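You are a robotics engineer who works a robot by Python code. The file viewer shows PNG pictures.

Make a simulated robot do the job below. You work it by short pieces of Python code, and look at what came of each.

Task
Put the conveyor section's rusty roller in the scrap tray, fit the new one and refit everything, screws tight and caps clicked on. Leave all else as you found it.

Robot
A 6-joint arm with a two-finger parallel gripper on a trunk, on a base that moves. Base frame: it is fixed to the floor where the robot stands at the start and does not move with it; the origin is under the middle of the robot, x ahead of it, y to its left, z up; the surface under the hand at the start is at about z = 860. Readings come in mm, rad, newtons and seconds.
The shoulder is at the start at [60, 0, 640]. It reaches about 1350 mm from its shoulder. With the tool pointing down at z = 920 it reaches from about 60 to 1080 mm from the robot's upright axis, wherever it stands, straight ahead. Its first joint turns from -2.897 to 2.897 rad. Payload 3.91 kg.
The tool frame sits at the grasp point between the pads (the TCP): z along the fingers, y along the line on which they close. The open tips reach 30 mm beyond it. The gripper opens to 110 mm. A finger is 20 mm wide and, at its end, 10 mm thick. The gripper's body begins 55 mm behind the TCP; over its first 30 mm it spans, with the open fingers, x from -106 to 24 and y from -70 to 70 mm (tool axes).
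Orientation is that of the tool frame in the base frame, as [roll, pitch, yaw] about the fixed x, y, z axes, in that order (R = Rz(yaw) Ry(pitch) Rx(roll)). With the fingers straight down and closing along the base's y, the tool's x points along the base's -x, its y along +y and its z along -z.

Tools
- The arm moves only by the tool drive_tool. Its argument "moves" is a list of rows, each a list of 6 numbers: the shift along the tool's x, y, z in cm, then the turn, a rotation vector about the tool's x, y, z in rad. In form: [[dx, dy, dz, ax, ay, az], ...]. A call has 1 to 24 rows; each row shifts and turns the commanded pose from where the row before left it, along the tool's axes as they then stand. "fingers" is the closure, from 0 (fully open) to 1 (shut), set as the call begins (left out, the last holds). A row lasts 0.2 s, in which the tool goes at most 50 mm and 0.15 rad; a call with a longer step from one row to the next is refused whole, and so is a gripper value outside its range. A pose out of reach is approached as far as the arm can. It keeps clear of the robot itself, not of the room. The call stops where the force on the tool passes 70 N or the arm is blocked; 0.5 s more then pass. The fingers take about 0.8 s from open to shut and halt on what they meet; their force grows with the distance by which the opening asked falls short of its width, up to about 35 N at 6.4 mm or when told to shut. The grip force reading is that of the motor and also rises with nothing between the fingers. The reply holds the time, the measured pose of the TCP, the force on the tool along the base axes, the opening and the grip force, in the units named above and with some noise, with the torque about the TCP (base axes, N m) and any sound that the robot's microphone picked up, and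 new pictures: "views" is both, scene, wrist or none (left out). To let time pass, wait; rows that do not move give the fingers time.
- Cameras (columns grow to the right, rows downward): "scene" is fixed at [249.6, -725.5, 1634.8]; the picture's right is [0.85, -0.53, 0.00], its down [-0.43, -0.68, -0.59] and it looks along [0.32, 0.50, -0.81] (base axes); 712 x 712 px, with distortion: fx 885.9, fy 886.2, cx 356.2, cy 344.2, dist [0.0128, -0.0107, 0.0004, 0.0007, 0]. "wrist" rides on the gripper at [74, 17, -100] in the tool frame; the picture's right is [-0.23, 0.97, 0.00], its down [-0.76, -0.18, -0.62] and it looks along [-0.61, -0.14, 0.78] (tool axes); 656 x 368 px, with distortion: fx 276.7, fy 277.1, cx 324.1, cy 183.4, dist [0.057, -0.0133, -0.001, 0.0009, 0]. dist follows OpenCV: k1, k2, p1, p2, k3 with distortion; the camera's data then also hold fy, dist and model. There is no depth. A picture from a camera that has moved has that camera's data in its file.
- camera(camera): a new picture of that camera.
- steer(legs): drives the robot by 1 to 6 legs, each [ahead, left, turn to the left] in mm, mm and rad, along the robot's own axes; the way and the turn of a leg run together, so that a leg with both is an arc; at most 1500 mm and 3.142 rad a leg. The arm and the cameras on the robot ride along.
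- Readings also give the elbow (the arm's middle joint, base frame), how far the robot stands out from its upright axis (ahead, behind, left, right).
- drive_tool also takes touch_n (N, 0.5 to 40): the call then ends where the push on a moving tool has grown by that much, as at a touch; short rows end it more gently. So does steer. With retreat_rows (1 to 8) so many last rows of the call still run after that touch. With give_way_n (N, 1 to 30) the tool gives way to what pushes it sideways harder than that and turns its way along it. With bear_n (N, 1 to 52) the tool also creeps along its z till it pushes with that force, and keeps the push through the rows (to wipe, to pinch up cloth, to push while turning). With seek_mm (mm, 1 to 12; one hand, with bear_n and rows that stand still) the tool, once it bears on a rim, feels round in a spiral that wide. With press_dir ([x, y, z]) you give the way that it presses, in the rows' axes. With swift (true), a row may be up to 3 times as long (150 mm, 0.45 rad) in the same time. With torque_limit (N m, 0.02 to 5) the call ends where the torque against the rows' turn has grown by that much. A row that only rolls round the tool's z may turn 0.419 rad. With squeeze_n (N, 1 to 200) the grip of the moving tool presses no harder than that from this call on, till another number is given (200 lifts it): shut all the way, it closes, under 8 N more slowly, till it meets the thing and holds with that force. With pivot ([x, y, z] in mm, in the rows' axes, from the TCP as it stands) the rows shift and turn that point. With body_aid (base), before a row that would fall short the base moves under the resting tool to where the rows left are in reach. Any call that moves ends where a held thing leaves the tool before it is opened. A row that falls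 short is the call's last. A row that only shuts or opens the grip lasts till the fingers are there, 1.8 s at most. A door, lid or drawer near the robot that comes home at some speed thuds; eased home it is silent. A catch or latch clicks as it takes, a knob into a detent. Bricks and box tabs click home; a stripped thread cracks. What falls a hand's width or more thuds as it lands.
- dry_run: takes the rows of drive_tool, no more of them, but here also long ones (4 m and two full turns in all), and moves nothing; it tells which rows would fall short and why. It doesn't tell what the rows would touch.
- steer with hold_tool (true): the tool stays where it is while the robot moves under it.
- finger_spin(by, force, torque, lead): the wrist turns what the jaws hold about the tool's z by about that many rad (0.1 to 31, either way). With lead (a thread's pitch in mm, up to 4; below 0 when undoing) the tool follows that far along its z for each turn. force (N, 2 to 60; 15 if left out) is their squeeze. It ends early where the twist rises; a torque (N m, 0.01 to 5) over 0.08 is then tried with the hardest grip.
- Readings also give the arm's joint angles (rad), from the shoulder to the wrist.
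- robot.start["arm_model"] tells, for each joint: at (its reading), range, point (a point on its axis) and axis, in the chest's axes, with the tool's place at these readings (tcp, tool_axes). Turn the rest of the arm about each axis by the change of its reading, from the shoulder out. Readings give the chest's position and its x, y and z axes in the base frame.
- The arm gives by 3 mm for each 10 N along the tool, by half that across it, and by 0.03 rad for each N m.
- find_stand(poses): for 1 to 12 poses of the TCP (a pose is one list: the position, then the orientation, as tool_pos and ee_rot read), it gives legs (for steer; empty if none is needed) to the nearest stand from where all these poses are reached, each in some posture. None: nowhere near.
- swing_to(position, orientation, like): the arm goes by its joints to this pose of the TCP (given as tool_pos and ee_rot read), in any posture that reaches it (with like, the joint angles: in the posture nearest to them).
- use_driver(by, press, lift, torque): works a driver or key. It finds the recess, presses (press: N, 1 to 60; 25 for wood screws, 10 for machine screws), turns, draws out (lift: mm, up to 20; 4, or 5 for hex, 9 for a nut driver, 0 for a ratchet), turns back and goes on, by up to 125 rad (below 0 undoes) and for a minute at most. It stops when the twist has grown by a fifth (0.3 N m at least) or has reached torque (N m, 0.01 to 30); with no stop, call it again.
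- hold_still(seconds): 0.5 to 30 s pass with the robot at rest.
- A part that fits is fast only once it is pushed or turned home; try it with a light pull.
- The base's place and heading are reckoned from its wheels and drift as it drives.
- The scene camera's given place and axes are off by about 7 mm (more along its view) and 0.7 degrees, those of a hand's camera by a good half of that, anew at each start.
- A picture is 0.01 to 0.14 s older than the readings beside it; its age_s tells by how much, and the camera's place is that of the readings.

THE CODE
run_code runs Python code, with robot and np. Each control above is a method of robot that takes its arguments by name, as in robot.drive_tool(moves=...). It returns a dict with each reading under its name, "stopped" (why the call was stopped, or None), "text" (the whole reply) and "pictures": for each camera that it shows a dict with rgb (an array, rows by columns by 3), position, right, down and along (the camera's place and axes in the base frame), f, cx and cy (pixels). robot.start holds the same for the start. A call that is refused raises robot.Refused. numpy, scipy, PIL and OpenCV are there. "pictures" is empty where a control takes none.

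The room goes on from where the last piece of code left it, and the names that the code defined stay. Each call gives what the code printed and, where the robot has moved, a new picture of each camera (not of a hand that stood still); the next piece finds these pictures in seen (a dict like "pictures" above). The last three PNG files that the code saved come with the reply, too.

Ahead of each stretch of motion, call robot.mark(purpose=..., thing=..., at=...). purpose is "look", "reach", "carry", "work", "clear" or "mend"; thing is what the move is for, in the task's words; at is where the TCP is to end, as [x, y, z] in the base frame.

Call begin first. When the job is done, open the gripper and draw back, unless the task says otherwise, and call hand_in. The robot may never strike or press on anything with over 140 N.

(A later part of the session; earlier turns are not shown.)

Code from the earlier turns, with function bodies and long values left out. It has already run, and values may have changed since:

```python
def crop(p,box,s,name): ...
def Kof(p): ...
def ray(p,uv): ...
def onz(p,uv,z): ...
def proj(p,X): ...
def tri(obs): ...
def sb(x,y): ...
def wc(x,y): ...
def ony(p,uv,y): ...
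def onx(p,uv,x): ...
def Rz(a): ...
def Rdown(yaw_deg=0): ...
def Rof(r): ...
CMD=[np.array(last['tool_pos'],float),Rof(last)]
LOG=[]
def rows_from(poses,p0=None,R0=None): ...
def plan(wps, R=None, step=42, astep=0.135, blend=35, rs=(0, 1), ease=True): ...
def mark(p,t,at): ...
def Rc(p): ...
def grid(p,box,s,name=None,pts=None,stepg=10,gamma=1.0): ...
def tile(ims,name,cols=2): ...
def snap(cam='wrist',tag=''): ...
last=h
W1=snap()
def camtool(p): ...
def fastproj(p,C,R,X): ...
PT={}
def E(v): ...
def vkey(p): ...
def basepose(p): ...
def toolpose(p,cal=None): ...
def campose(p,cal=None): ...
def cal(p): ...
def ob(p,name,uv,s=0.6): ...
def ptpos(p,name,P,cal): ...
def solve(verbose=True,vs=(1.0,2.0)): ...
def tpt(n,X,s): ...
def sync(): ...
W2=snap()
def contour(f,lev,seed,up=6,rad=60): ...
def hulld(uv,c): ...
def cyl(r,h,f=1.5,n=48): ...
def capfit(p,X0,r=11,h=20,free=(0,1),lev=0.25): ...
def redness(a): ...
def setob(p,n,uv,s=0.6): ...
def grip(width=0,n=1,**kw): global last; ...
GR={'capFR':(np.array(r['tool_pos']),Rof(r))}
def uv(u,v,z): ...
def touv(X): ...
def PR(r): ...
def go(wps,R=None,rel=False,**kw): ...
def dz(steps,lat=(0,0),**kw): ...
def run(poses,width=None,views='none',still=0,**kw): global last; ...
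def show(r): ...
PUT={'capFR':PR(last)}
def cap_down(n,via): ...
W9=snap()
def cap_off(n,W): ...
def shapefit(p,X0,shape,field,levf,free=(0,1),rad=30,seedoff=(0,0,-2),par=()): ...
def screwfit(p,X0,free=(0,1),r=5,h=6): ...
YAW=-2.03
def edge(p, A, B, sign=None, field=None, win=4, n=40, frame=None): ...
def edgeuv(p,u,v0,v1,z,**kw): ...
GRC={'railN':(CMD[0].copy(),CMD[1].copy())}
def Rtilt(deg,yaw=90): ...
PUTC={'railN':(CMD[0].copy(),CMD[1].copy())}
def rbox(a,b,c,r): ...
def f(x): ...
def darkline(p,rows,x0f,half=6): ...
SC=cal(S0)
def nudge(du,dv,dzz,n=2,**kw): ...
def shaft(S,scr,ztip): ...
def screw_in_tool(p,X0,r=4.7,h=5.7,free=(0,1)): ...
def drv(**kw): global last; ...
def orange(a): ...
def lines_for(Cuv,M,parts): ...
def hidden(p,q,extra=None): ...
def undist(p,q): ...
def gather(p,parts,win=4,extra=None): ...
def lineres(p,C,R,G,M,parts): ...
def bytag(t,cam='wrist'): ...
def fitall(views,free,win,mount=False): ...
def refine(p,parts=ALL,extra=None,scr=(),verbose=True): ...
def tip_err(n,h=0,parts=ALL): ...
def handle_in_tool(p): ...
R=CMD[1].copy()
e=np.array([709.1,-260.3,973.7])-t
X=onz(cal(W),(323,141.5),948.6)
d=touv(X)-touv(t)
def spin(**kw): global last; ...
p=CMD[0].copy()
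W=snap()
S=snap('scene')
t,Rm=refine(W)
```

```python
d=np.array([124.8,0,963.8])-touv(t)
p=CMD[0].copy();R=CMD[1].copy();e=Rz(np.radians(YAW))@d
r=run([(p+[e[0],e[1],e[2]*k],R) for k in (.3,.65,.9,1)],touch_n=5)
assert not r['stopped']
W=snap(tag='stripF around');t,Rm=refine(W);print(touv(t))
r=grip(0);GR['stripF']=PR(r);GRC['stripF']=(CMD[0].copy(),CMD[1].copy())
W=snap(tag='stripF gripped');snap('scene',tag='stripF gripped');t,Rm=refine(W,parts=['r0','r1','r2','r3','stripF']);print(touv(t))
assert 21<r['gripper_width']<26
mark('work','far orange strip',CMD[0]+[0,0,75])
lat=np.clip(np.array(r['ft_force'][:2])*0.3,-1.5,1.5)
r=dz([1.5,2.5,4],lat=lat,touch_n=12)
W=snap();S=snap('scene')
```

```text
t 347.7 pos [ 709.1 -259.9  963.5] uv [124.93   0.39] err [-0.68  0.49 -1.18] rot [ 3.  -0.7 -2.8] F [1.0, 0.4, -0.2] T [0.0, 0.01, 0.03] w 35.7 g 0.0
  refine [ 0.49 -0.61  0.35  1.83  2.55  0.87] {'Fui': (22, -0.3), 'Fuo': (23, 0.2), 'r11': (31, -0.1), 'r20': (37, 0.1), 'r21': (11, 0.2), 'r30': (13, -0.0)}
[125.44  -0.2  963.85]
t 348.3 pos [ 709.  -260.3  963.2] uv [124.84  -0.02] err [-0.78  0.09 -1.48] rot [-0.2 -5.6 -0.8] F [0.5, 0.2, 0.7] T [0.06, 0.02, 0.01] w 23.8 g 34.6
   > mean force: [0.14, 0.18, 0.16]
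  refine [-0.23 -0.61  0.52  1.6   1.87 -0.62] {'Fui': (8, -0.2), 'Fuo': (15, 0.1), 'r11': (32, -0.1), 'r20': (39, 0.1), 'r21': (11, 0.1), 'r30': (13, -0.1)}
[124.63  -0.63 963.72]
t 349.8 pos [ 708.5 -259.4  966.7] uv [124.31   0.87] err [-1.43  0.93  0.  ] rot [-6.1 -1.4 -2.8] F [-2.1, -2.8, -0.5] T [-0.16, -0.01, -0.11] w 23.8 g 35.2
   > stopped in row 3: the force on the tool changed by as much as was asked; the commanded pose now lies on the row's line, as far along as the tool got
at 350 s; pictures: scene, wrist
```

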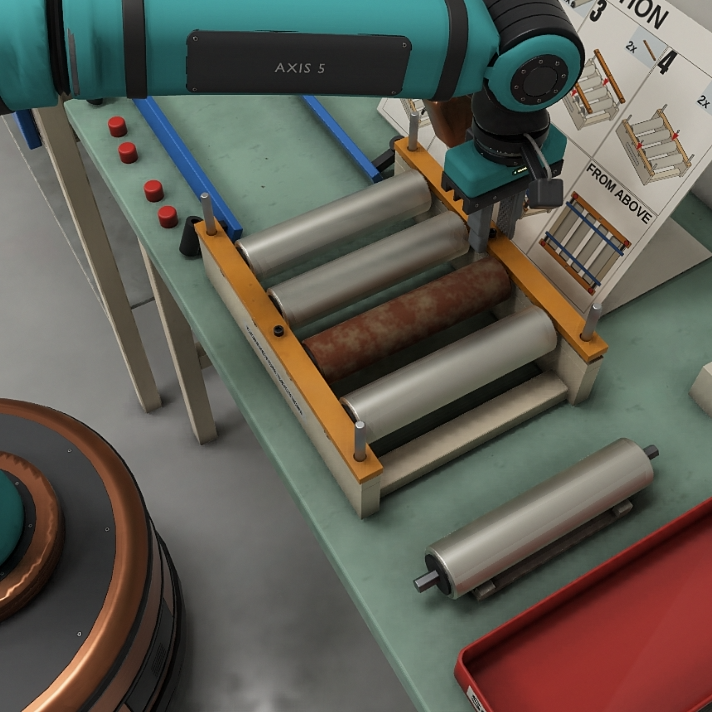

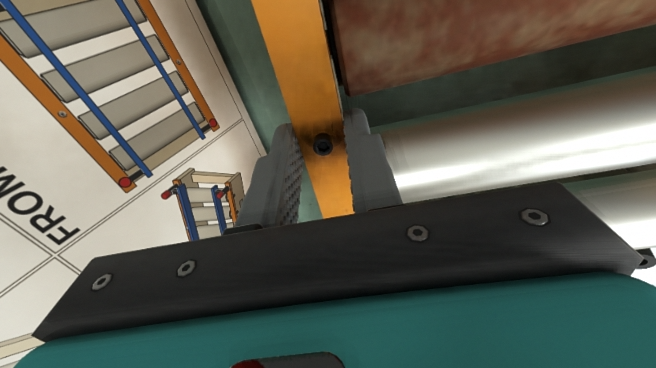

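```python
tile([grid(W,(290,110,350,170),10),grid(bytag('stripF gripped'),(290,110,350,170),10),grid(S,(385,110,445,170),10),grid(S,(560,310,620,370),10)],'a.png')
r=dz([1,1,1],lat=(-0.3,-0.5),still=3)
```

```text
t 351.1 pos [ 709.1 -259.1  968.7] uv [124.9    1.19] err [-0.53  1.73 -1.  ] rot [-2.1 -2.5  0.2] F [0.4, -2.6, -3.1] T [-0.07, -0.04, -0.01] w 23.8 g 35.1
   > mean force: [-0.09, -3.46, -3.06]
at 351 s; pictures: scene, wrist, a.png
```

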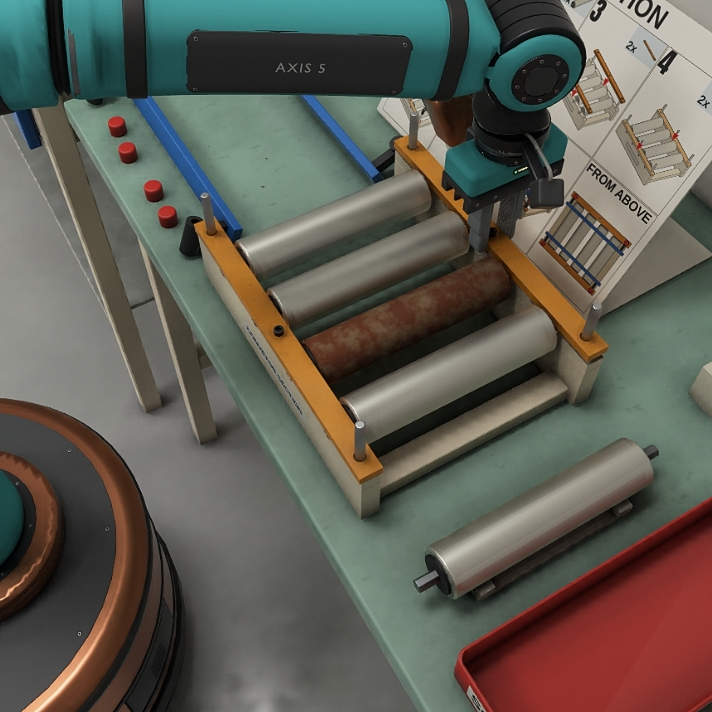

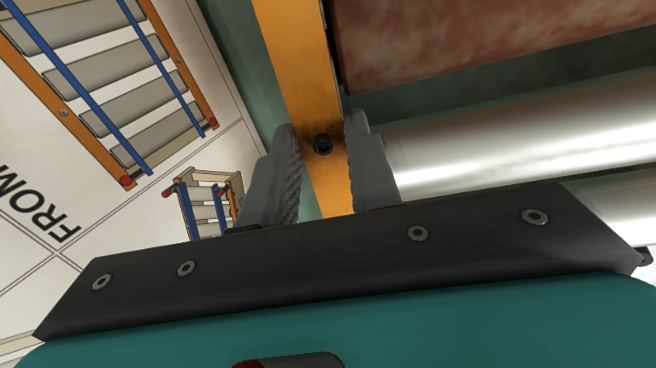

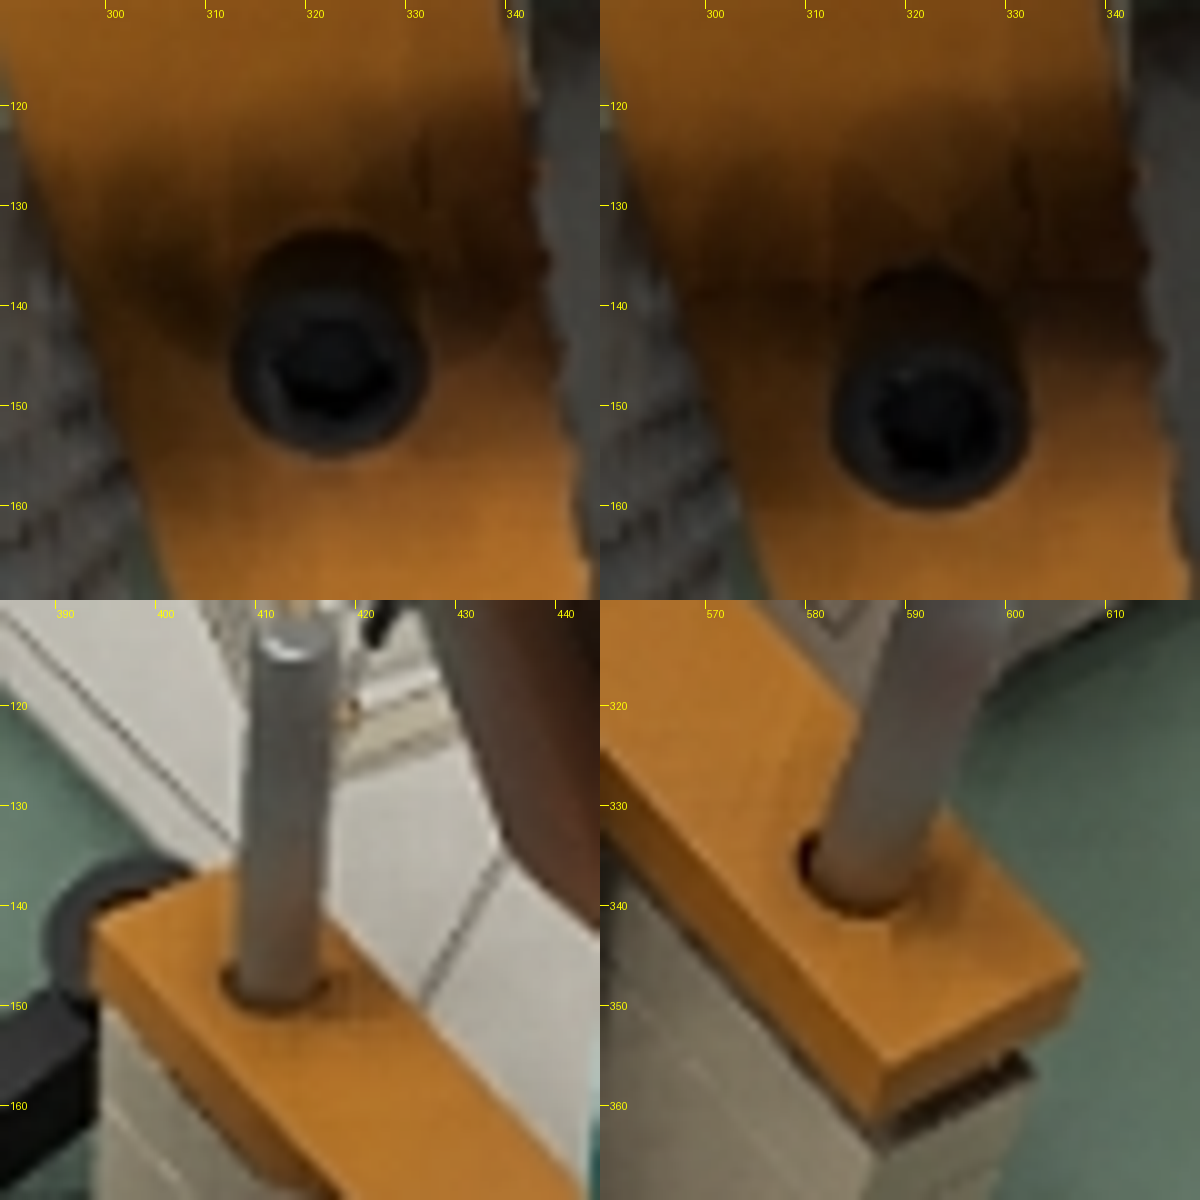

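```python
r=dz([1,1.5,2,3]+[5]*8,lat=(0,-1.3),touch_n=12)
W=snap(tag='stripF up');S=snap('scene',tag='stripF up')
tile([grid(W,(290,110,350,170),10),grid(S,(385,90,445,170),8),grid(S,(560,280,630,370),7)],'a.png',cols=3)
```

```text
t 354.1 pos [ 707.9 -261.1 1017.1] uv [123.77  -0.85] err [-1.73  1.03 -0.1 ] rot [-0.1 -2.6  0.2] F [0.2, -0.2, -1.7] T [0.0, 0.02, 0.01] w 23.8 g 34.9
at 354 s; pictures: scene, wrist, a.png
```

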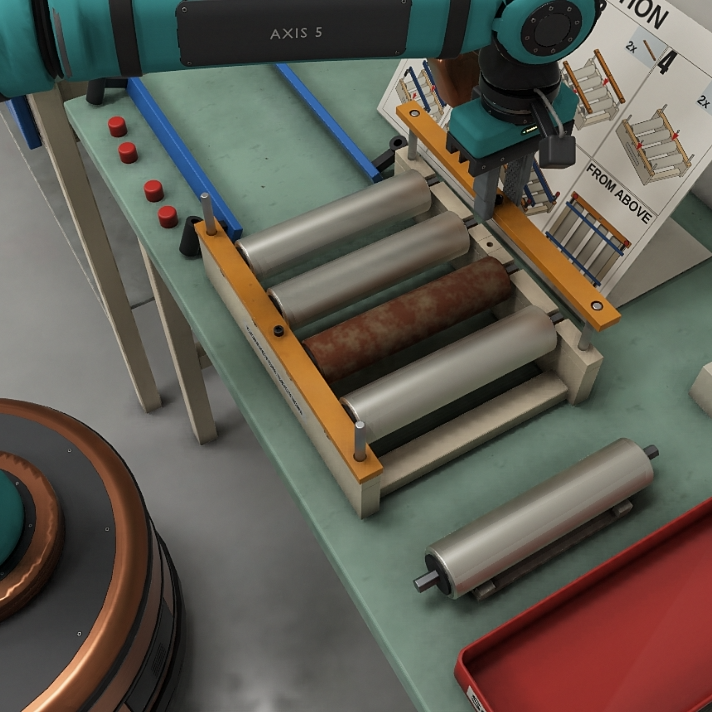

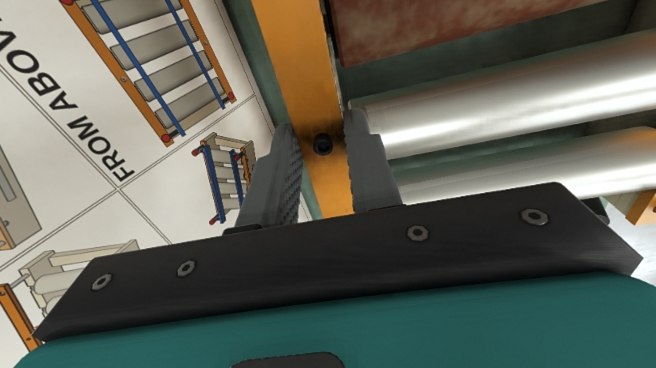

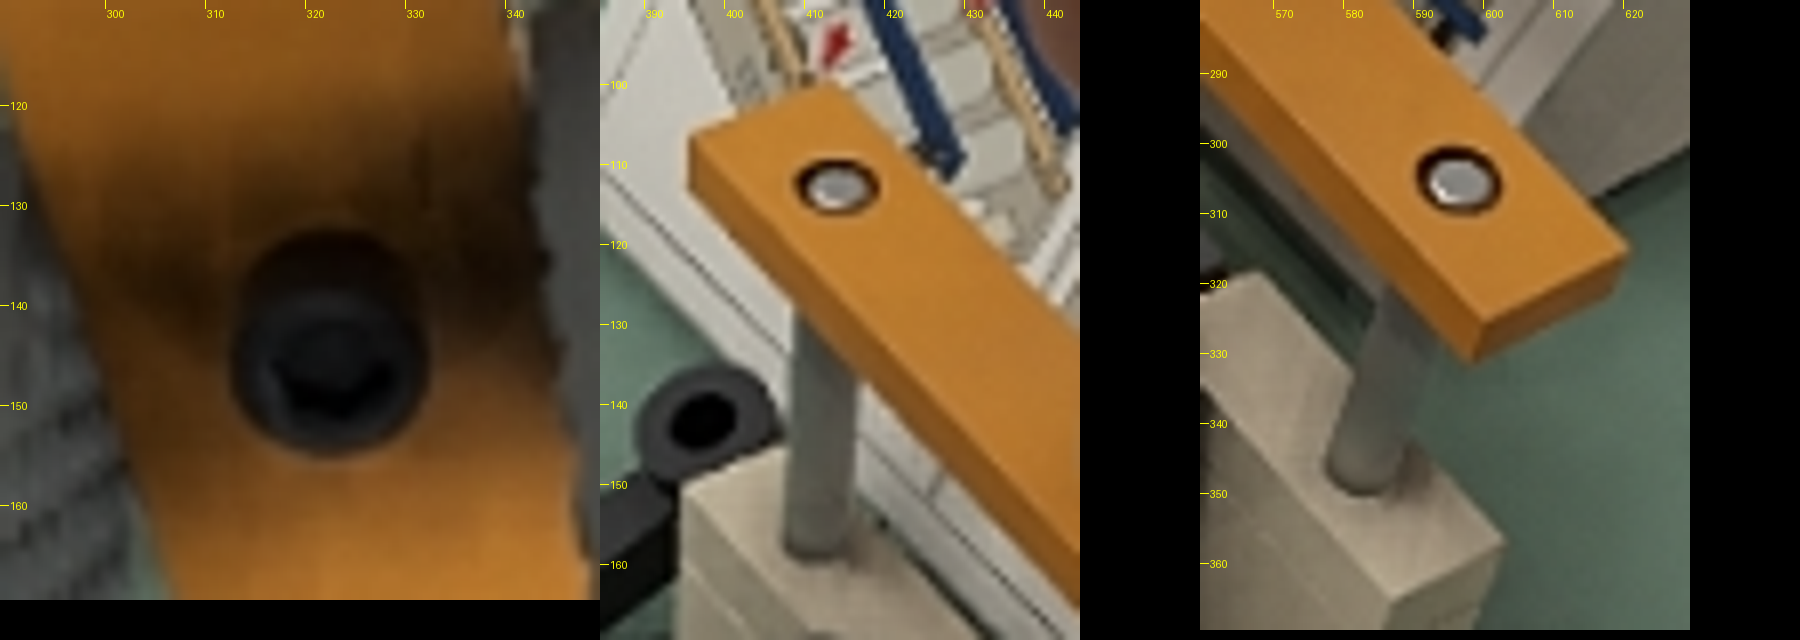

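```python
r=dz([4,4,5,5],touch_n=12);assert not r['stopped']
snap(tag='stripF free');snap('scene',tag='stripF free')
mark('carry','far orange strip',uv(40,367,891.5))
r=go([uv(120,20,1052),uv(40,367,1052),uv(40,367,901)],Rdown(YAW+90),blend=40,step=42)
r=dz([-2.5,-2]+[-1]*10,touch_n=3);PUT['stripF']=PR(r);PUTC['stripF']=(CMD[0].copy(),CMD[1].copy())
W=snap(tag='stripF touch');snap('scene',tag='stripF touch')
grid(W,(290,110,350,170),10,'a.png')
```

```text
t 355.4 pos [ 709.4 -262.3 1035.9] uv [125.32  -2.  ] err [-0.23 -0.17  0.7 ] rot [-0.1 -2.6  0.2] F [-0.1, 0.1, -2.1] T [0.02, -0.03, 0.02] w 23.8 g 35.4
t 359.6 pos [634.3 109.4 902.2] uv [ 37.1  366.81] err [-2.91 -0.09  1.2 ] rot [-2.1 -2.5  0.2] F [-0.5, -0.4, -1.7] T [0.0, 0.01, 0.02] w 23.8 g 35.2
t 362.2 pos [637.9 108.5 890.2] uv [ 40.73 366.03] err [ 0.69 -0.99  0.  ] rot [-2.1 -2.5  0.2] F [0.4, 0.0, -1.5] T [0.02, -0.01, 0.01] w 23.8 g 34.8
   > stopped in row 11: the force on the tool changed by as much as was asked; the commanded pose now lies on the row's line, as far along as the tool got
at 362 s; pictures: scene, wrist, a.png
```

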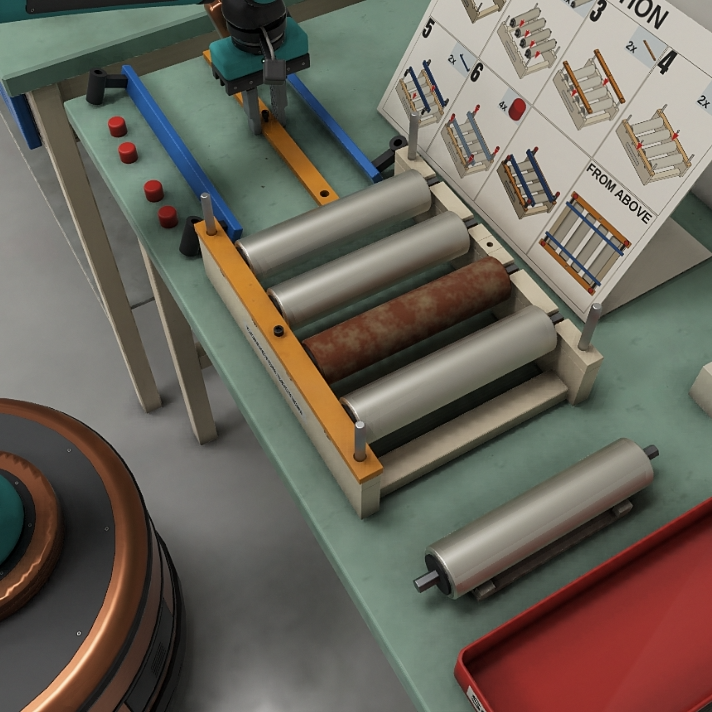

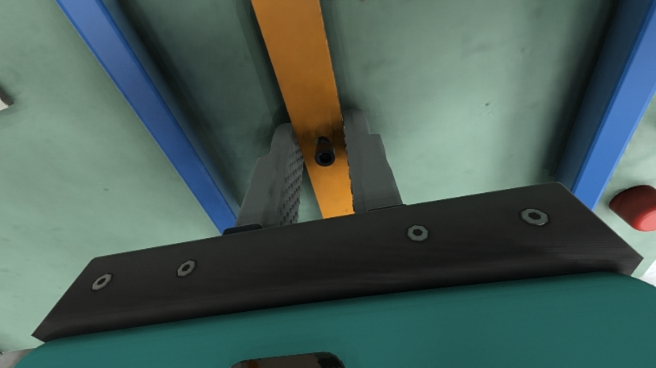

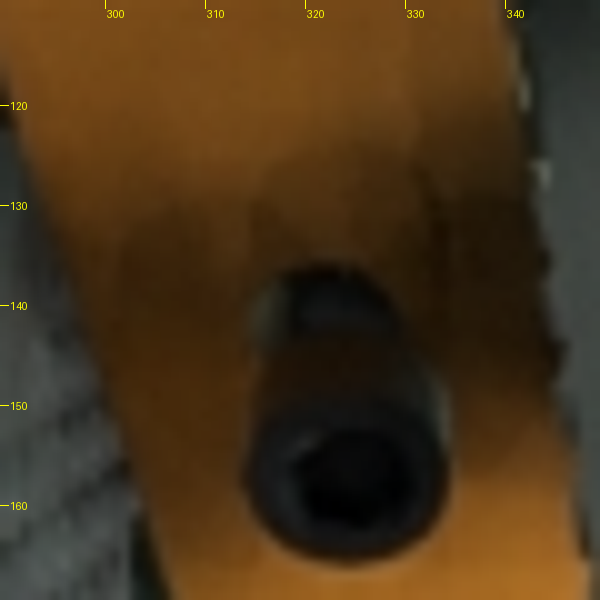

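```python
mark('clear','far orange strip',CMD[0]+[0,0,50])
grip(38);snap(tag='stripF put')
s=PT['scrN']
mark('reach','near screw',[s[0],s[1],973.5])
r=go([CMD[0]+[0,0,140],uv(-60,170,1060),[s[0],s[1],1050],[s[0],s[1],990]],Rdown(YAW+90),blend=45,step=44)
W=snap();S=snap('scene')
t,Rm=refine(W,parts=['stripN','r0','r1','r2','r3']);print(touv(t))
print(screw_in_tool(W,PT['scrN']+[0,0,1.0]))
```

```text
t 363.0 pos [637.4 108.5 890.1] uv [ 40.23 366.02] err [ 0.19 -0.99 -0.1 ] rot [-2.1 -2.5  0.2] F [-1.0, 0.2, -0.4] T [0.01, -0.03, 0.0] w 37.7 g 0.0
   > mean force: [0.24, 0.18, -0.72]
t 367.3 pos [ 461.6 -252.3  989.4] uv [-122.68   -0.78] err [ 2.15 -1.11 -0.6 ] rot [-2.1 -2.5  0.2] F [0.0, 0.1, -0.2] T [0.03, -0.03, 0.0] w 37.7 g 0.1
  refine [ 0.03 -0.03  0.49  1.67 -0.49 -1.21] {'Nui': (27, 0.5), 'Nuo': (26, -0.3), 'r10': (39, -0.0), 'r11': (56, -0.0), 'r20': (47, 0.0), 'r21': (37, 0.0), 'r30': (31, 0.0)}
[-122.65   -0.81  989.89]
(array([ 459.78, -251.79,  948.07]), array([-0.48,  2.  , 41.82]), 88, 0.47)
at 367 s; pictures: scene, wrist
```

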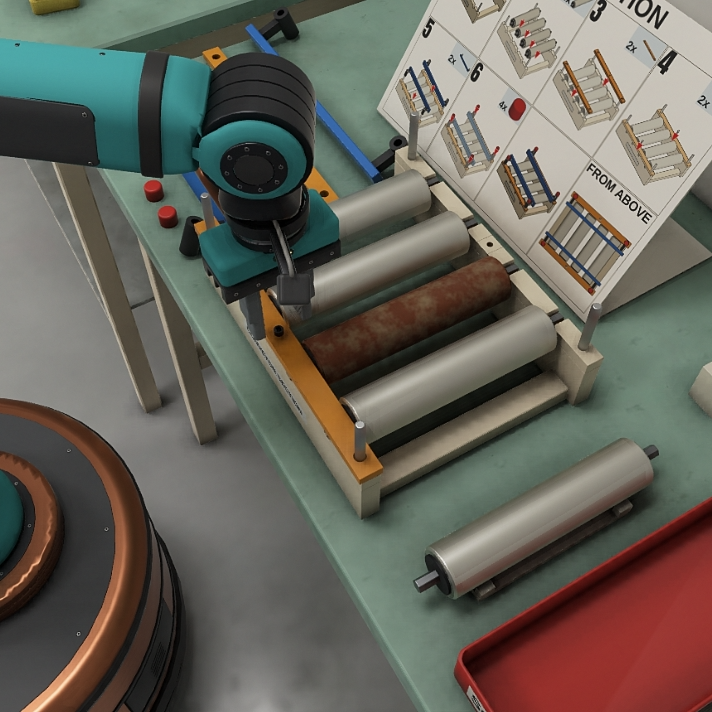

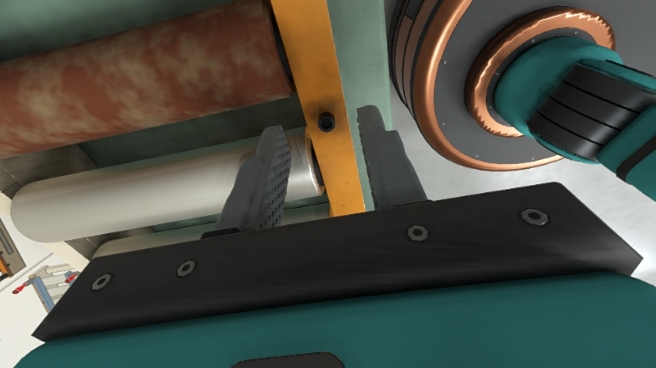

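```python
p=CMD[0].copy();R=CMD[1].copy();e=np.array([459.6,-251.5,974.3])-t
r=run([(p+[e[0],e[1],e[2]*k],R) for k in (.3,.6,.85,.95,1)],width=20,touch_n=5)
W=snap()
t,Rm=refine(W,parts=['stripN','r0','r1','r2','r3']);print(touv(t))
d=touv([459.6,-251.5,974.3])-touv(t);print(d)
if np.hypot(d[0],d[1])>1.5: nudge(d[0]*0.7,d[1]*0.7,max(d[2],0),n=1)
mark('work','near screw',CMD[0]+[0,0,6])
r=spin(by=-31,force=15,lead=-1.0)
W=snap();S=snap('scene')
tile([grid(S,(240,290,320,370),9),grid(W,(280,90,360,170),9)],'a.png')
```

```text
t 368.6 pos [ 458.7 -249.8  976.1] uv [-125.67    1.61] err [1.28 0.57 1.69] rot [-0.  -0.6  0.2] F [0.6, -0.8, 0.0] T [0.0, 0.02, 0.03] w 19.7 g 0.0
  refine [-0.   -0.65  0.91  0.68 -0.54 -0.97] {'Nui': (15, 0.2), 'Nuo': (8, -1.0), 'r10': (34, -0.1), 'r11': (50, -0.0), 'r20': (52, 0.1), 'r21': (42, -0.0)}
[-125.65    0.96  977.01]
[ 0.94 -1.02 -2.71]
t 431.0 pos [ 459.  -251.   979.9] uv [-125.33    0.42] err [0. 0. 0.] rot [0. 0. 0.] F [0.6, 0.1, 0.1] T [0.03, 0.01, 0.01] w 17.0 g 0.0
   > mean force: [0.05, -0.04, 0.13]
   > fingers rolled: -16.232
   > strokes: 6
tool z [   3.55    3.08 -999.99] yaw 118.57892436197577 [0.565, -0.209, 0.0, 1.944, 0.007, 1.405, -2.634]
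at 431 s; pictures: scene, wrist, a.png
```

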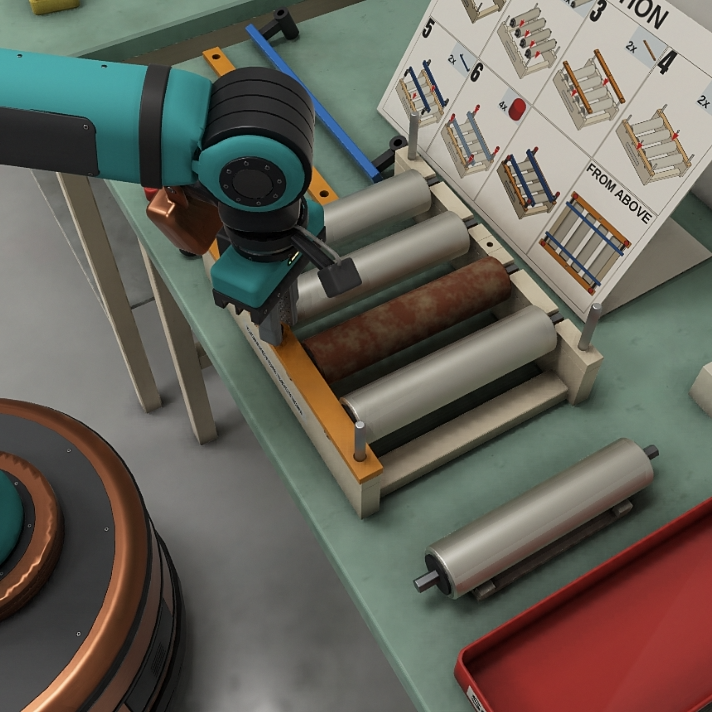

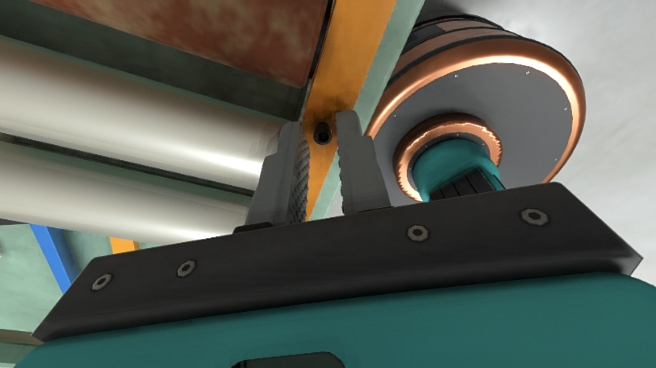

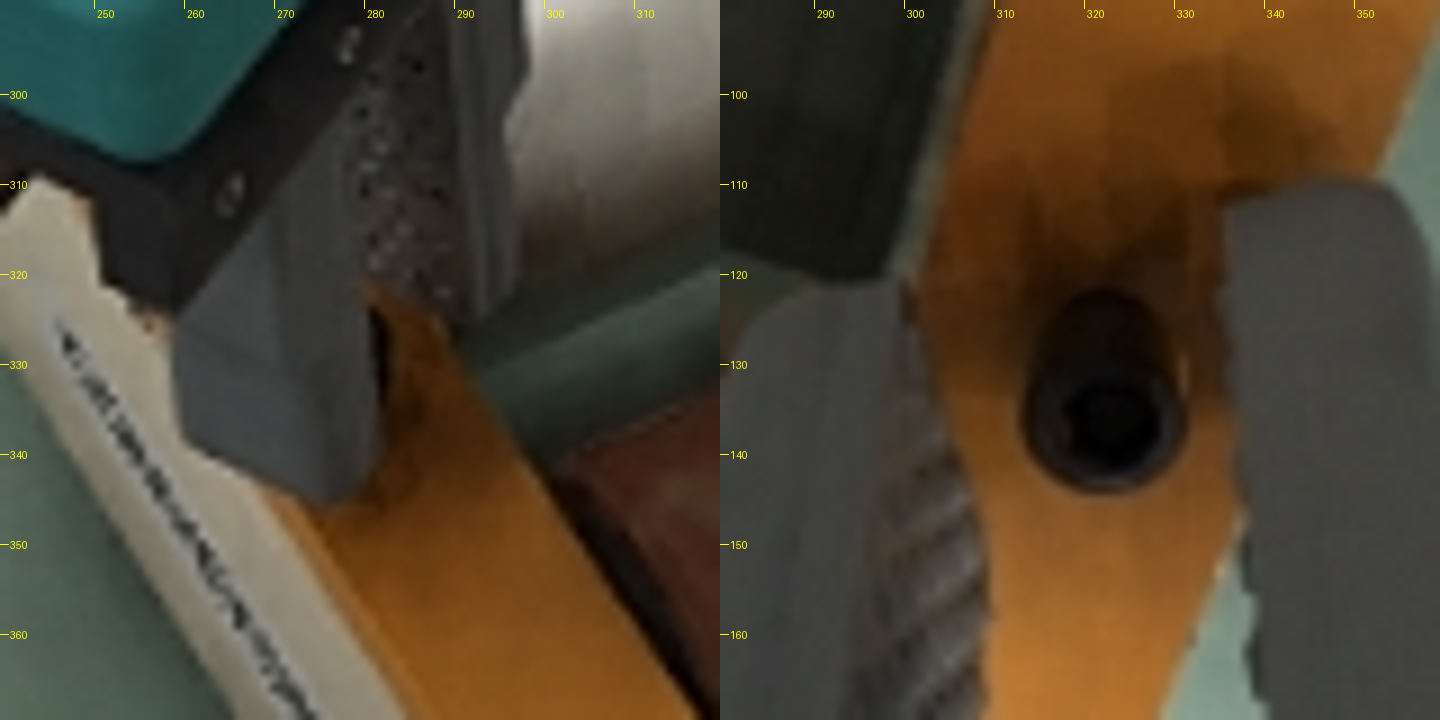

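```python
t,Rm=refine(W,parts=['stripN','r0','r1','r2','r3']);print(touv(t))
for z in (950,951,952,953): print(z,touv(onz(cal(W),(322.5,136.5),z)))
r=dz([-1.5,-1.2])
r=spin(by=-12,force=15,lead=-1.0)
W=snap();S=snap('scene')
```

```text
refine [ 0.68 -1.63 -0.23  3.44  0.32 -2.65] {'Nui': (10, 0.5), 'Nuo': (14, -0.2), 'r11': (32, -0.0), 'r20': (42, 0.0), 'r21': (37, -0.1), 'r30': (46, 0.1), 'r31': (24, 0.0)}
[-124.59   -1.18  979.67]
950 [-125.23    0.44  950.  ]
951 [-125.07   -0.1   951.  ]
952 [-124.91   -0.63  952.  ]
953 [-124.75   -1.16  953.  ]
t 431.8 pos [ 459.3 -251.   977.3] uv [-125.03    0.43] err [0.3 0.  0.1] rot [0. 0. 0.] F [0.3, 0.1, 0.5] T [0.0, 0.03, 0.01] w 17.0 g 0.0
t 447.1 pos [ 459.4 -251.3  981.1] uv [-124.92    0.14] err [0. 0. 0.] rot [0. 0. 0.] F [0.0, -0.2, 0.7] T [-0.02, 0.02, 0.0] w 8.6 g 21.3
   > fingers rolled: -3.142
   > strokes: 2
   > stopped: it has come off its thread and is still held
tool z [   3.      6.19 -999.98] yaw 118.57892436197575 [0.567, -0.209, 0.0, 1.941, 0.007, 1.408, -2.637]
at 447 s; pictures: scene, wrist
```

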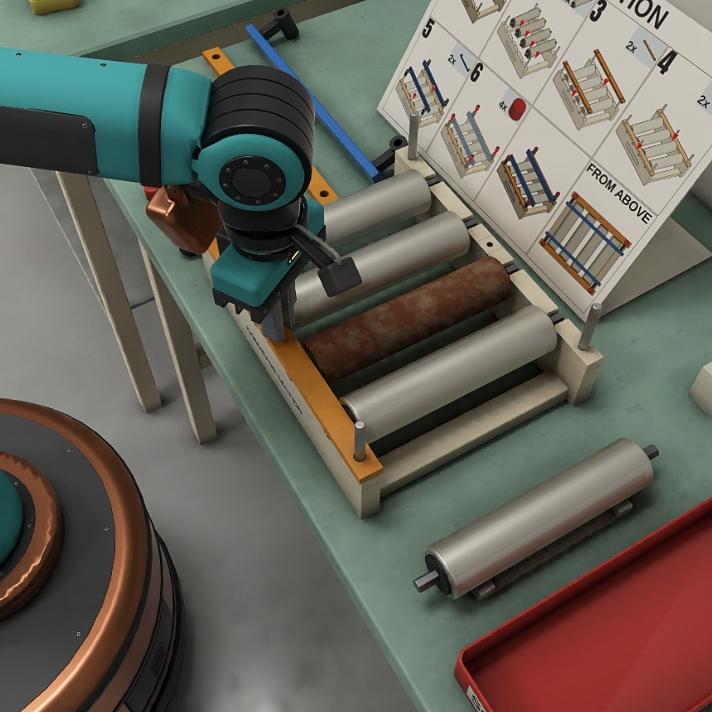

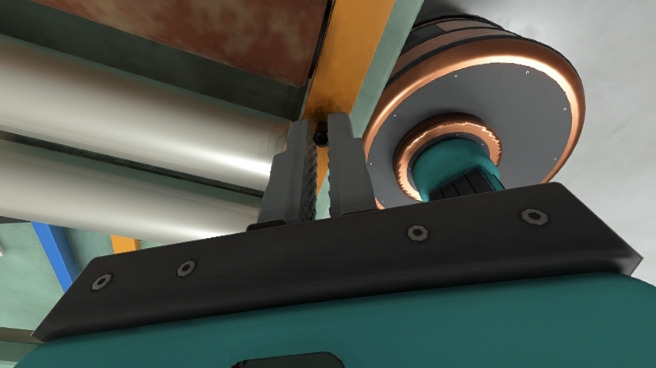

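```python
PN=['stripN','r0','r1','r2','r3'];PR_=['r0','r1','r2','r3']
mark('reach','near orange strip',uv(-124.8,0,963.8))
p=CMD[0].copy()
r=go([p+[0,0,-1]],Rdown(YAW+90),astep=0.145,ease=False)
r=grip(36,n=2)
W=snap();t,Rm=refine(W,parts=PN);print(touv(t))
d=np.array([-124.8,0,963.8])-touv(t)
p=CMD[0].copy();R=CMD[1].copy();e=Rz(np.radians(YAW))@d
r=run([(p+[e[0],e[1],e[2]*k],R) for k in (.3,.65,.9,1)],touch_n=5)
assert not r['stopped']
W=snap(tag='stripN around');t,Rm=refine(W,parts=PN);print(touv(t))
r=grip(0);GR['stripN']=PR(r);GRC['stripN']=(CMD[0].copy(),CMD[1].copy())
W=snap(tag='stripN gripped');snap('scene',tag='stripN gripped');t,Rm=refine(W,parts=PN);print(touv(t))
assert 21<r['gripper_width']<26
mark('work','near orange strip',CMD[0]+[0,0,75])
lat=np.clip(np.array(r['ft_force'][:2])*0.3,-1.5,1.5)
r=dz([1.5,1.5,2,2,3,4]+[5]*8,lat=lat,touch_n=16)
W=snap(tag='stripN up');S=snap('scene',tag='stripN up')
```

```text
t 448.3 pos [ 458.8 -250.5  980.2] uv [-125.55    0.92] err [-0.6  0.8  0.1] rot [-4.9  2.8 -0.8] F [-0.5, -0.6, -0.9] T [-0.01, -0.02, 0.03] w 8.6 g 21.0
t 449.0 pos [ 458.6 -250.7  980.1] uv [-125.74    0.71] err [-0.8  0.6  0. ] rot [ 2.7 -7.7 -0.8] F [-0.8, 0.5, -0.2] T [0.01, -0.01, -0.02] w 35.8 g 0.1
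   > mean force: [-0.14, 0.42, 0.37]
  refine [ 1.03 -0.86  0.83  0.79 -0.76 -0.39] {'Nui': (25, 0.7), 'Nuo': (24, -0.4), 'r10': (36, -0.1), 'r11': (53, 0.0), 'r20': (48, 0.1), 'r21': (38, -0.1), 'r30': (32, 0.0)}
[-124.67   -0.12  980.93]
t 450.2 pos [ 460.4 -252.1  964.4] uv [-123.89   -0.63] err [ 1.12 -0.92  1.43] rot [ 2.7 -7.7 -0.8] F [-0.6, 0.0, -1.1] T [0.01, -0.02, 0.03] w 35.8 g 0.2
  refine [-0.09 -0.73  0.55  0.37 -1.83 -0.23] {'Nui': (23, 0.7), 'Nuo': (22, -0.4), 'r10': (35, -0.1), 'r11': (44, 0.0), 'r20': (47, 0.1), 'r21': (11, -0.2)}
[-123.95   -1.36  964.95]
t 450.9 pos [ 460.2 -252.2  964.3] uv [-124.09   -0.73] err [ 0.92 -1.02  1.33] rot [ 0.9 -2.6 -1.8] F [-1.6, 0.7, -0.5] T [0.05, 0.04, 0.02] w 24.0 g 34.5
   > mean force: [-0.98, 0.11, 0.45]
  refine [-1.01 -0.64  0.87  1.31 -2.6   0.96] {'Nui': (15, 0.2), 'Nuo': (8, -0.9), 'r10': (35, -0.1), 'r11': (45, -0.0), 'r20': (50, 0.1), 'r21': (11, -0.1)}
[-125.07   -1.4   965.17]
t 454.1 pos [ 458.1 -249.7 1016.6] uv [-126.27    1.69] err [-0.7   1.27 -0.37] rot [ 0.8 -4.6 -1.8] F [1.0, -0.3, -1.6] T [-0.02, 0.01, 0.02] w 24.0 g 35.3
at 454 s; pictures: scene, wrist
```

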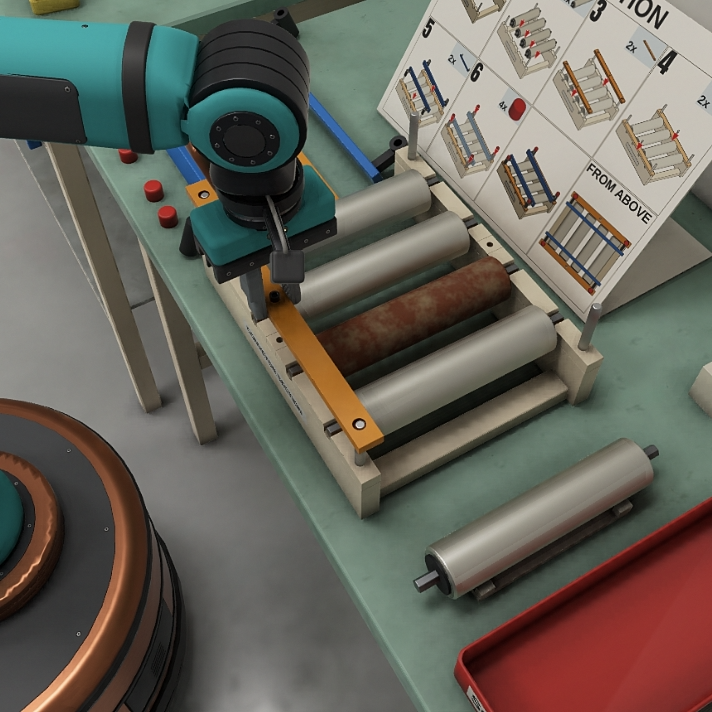

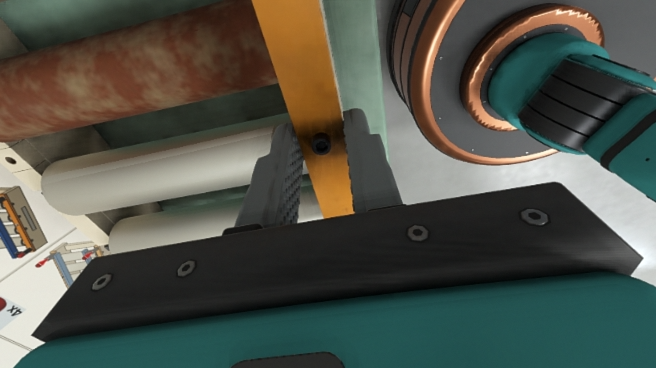

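```python
r=dz([4,4,5,5],touch_n=12);assert not r['stopped']
snap(tag='stripN free');snap('scene',tag='stripN free')
mark('carry','near orange strip',uv(-20,367,891.5))
r=go([uv(-120,20,1052),uv(-20,367,1052),uv(-20,367,900)],Rdown(YAW+90),blend=40,step=42)
r=dz([-2.5,-2]+[-1]*10,touch_n=3);PUT['stripN']=PR(r);PUTC['stripN']=(CMD[0].copy(),CMD[1].copy())
snap(tag='stripN touch');snap('scene',tag='stripN touch')
assert r['stopped'] and r['tool_pos'][2]<894
mark('clear','near orange strip',CMD[0]+[0,0,50])
grip(38);snap(tag='stripN put')
run([(CMD[0]+[0,0,z],CMD[1]) for z in (8,25,50)])
mark('reach','rusty roller',uv(0,-37.5,943))
r=go([CMD[0]+[0,0,110],uv(0,100,1075),uv(0,-37.5,1060),uv(0,-37.5,1000)],Rdown(YAW),blend=45,step=44,rs=(0.1,0.85),width=60,astep=0.145)
WR=snap();SR=snap('scene')
t,Rm=refine(WR,parts=PR_);print(touv(t))
grid(SR,(400,420,680,620),5,'a.png')
```

```text
t 455.4 pos [ 457.5 -250.7 1035.2] uv [-126.84    0.67] err [-1.3   0.27  0.23] rot [ 0.8 -4.6 -1.8] F [-0.3, 0.7, -3.2] T [-0.01, -0.02, 0.05] w 24.0 g 34.7
t 458.7 pos [578.7 113.2 902.8] uv [-18.6  368.63] err [1.45 1.58 2.8 ] rot [-1.1 -3.6  0.2] F [0.0, -0.2, -2.1] T [-0.02, 0.04, 0.01] w 24.0 g 35.2
t 461.1 pos [576.8 112.  891.2] uv [-20.46 367.37] err [-0.45  0.38  0.  ] rot [-1.1 -3.6  0.2] F [-0.4, 0.3, -2.4] T [-0.02, 0.04, 0.02] w 24.0 g 34.9
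   > stopped in row 9: the force on the tool changed by as much as was asked; the commanded pose now lies on the row's line, as far along as the tool got
t 462.1 pos [577.1 112.1 891.1] uv [-20.16 367.48] err [-0.15  0.48 -0.1 ] rot [-1.1 -1.6  0.2] F [-0.4, 0.3, -0.1] T [-0.02, 0.03, -0.02] w 37.8 g 0.0
   > mean force: [0.15, 0.08, -0.25]
t 463.2 pos [575.5 111.3 941.8] uv [-21.73 366.62] err [-1.75 -0.32  0.6 ] rot [-1.1 -3.6  0.2] F [0.6, 0.2, -0.3] T [-0.03, -0.01, -0.01] w 37.8 g 0.0
t 467.5 pos [ 583.  -293.4 1000.6] uv [  0.1  -37.56] err [ 0.09 -0.06  0.6 ] rot [-1.5  2.1 -0.2] F [-0.4, 0.6, 0.1] T [-0.03, -0.02, -0.01] w 59.8 g 0.1
  refine [ 0.01  0.28  0.94 -2.3  -1.92 -0.49] {'r00': (29, 0.1), 'r01': (34, -0.2), 'r10': (46, -0.0), 'r11': (43, 0.1), 'r20': (13, 0.1), 'r21': (30, 0.0), 'r30': (36, -0.0), 'r31': (30, -0.0)}
[   0.1   -37.28 1001.54]
at 467 s; pictures: scene, wrist, a.png
```

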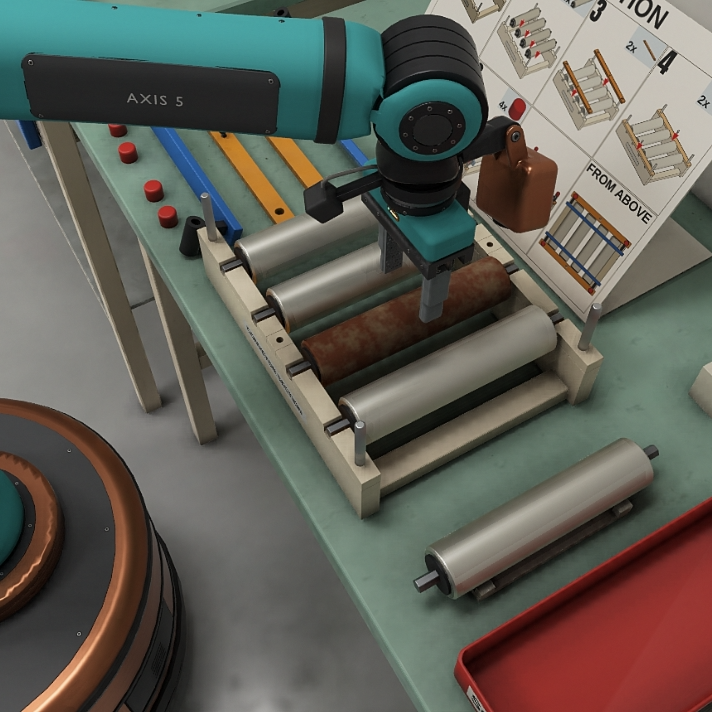

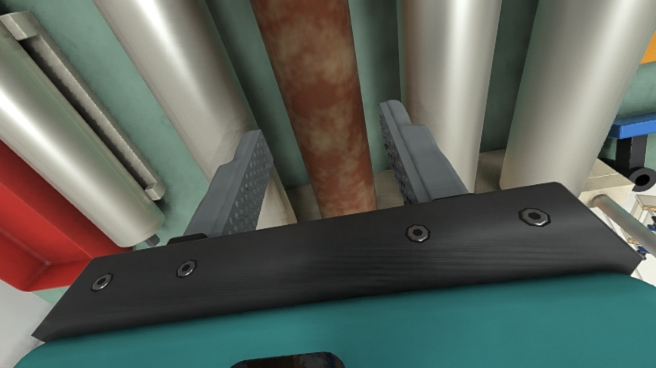

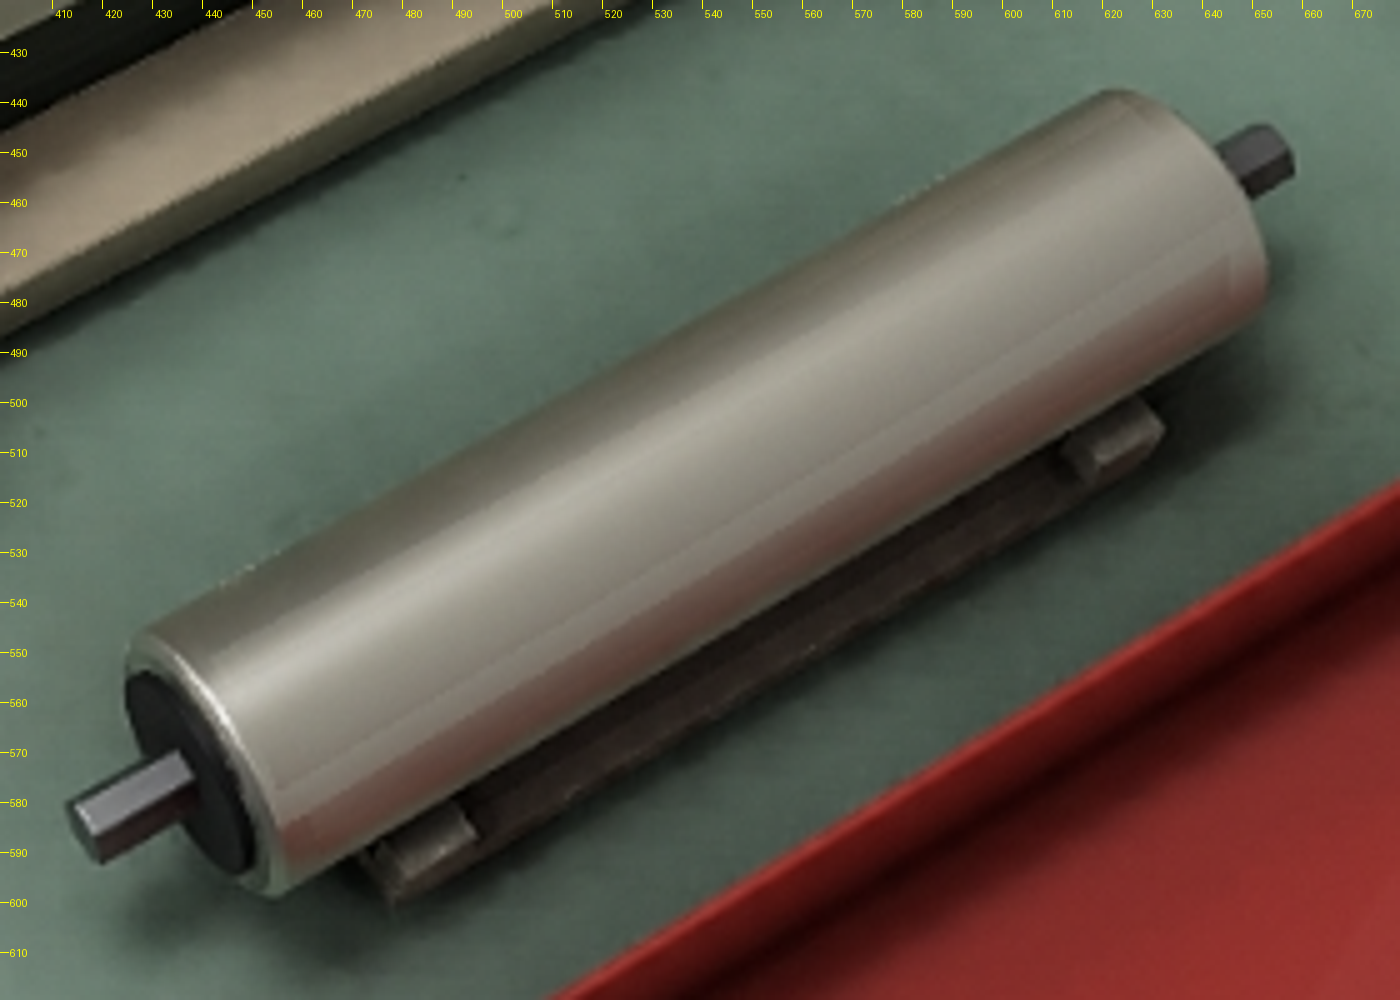

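```python
tile([grid(SR,(270,335,340,405),11),grid(SR,(305,395,375,465),11),grid(SR,(475,235,545,305),11),grid(SR,(405,545,465,605),13)],'a.png')
print('tray',[touv(onz(SC,q,z)) for q,z in (((461,655),890),((455,672),860),((711,499),890),((700,712),890))])
C1=cal(W1);C2=cal(W2);C9=cal(W9)
print('far left rim corner',tri([(C1,(196,107)),(C2,(158,148))]),'far right rim corner',tri([(C1,(118,124)),(C2,(50,169))]))
print('near left rim',tri([(C9,(118,97)),(SC,(462,653))]))
tile([grid(W1,(0,0,260,140),3.6),grid(W9,(0,60,300,260),3.2),grid(W2,(0,0,260,200),3.4)],'b.png')
```

```text
tray [array([-131.88, -331.97,  890.  ]), array([-136.69, -335.09,  860.  ]), array([ 144.18, -330.04,  890.  ]), array([   6.43, -463.09,  890.  ])]
far left rim corner (array([ 736.93, -590.72,  908.23]), [0.55, 0.55]) far right rim corner (array([ 731.16, -703.91,  912.38]), [0.15, 0.15])
near left rim (array([ 436.21, -585.43,  907.44]), [1.55, 1.55])
at 467 s; pictures: a.png, b.png
```

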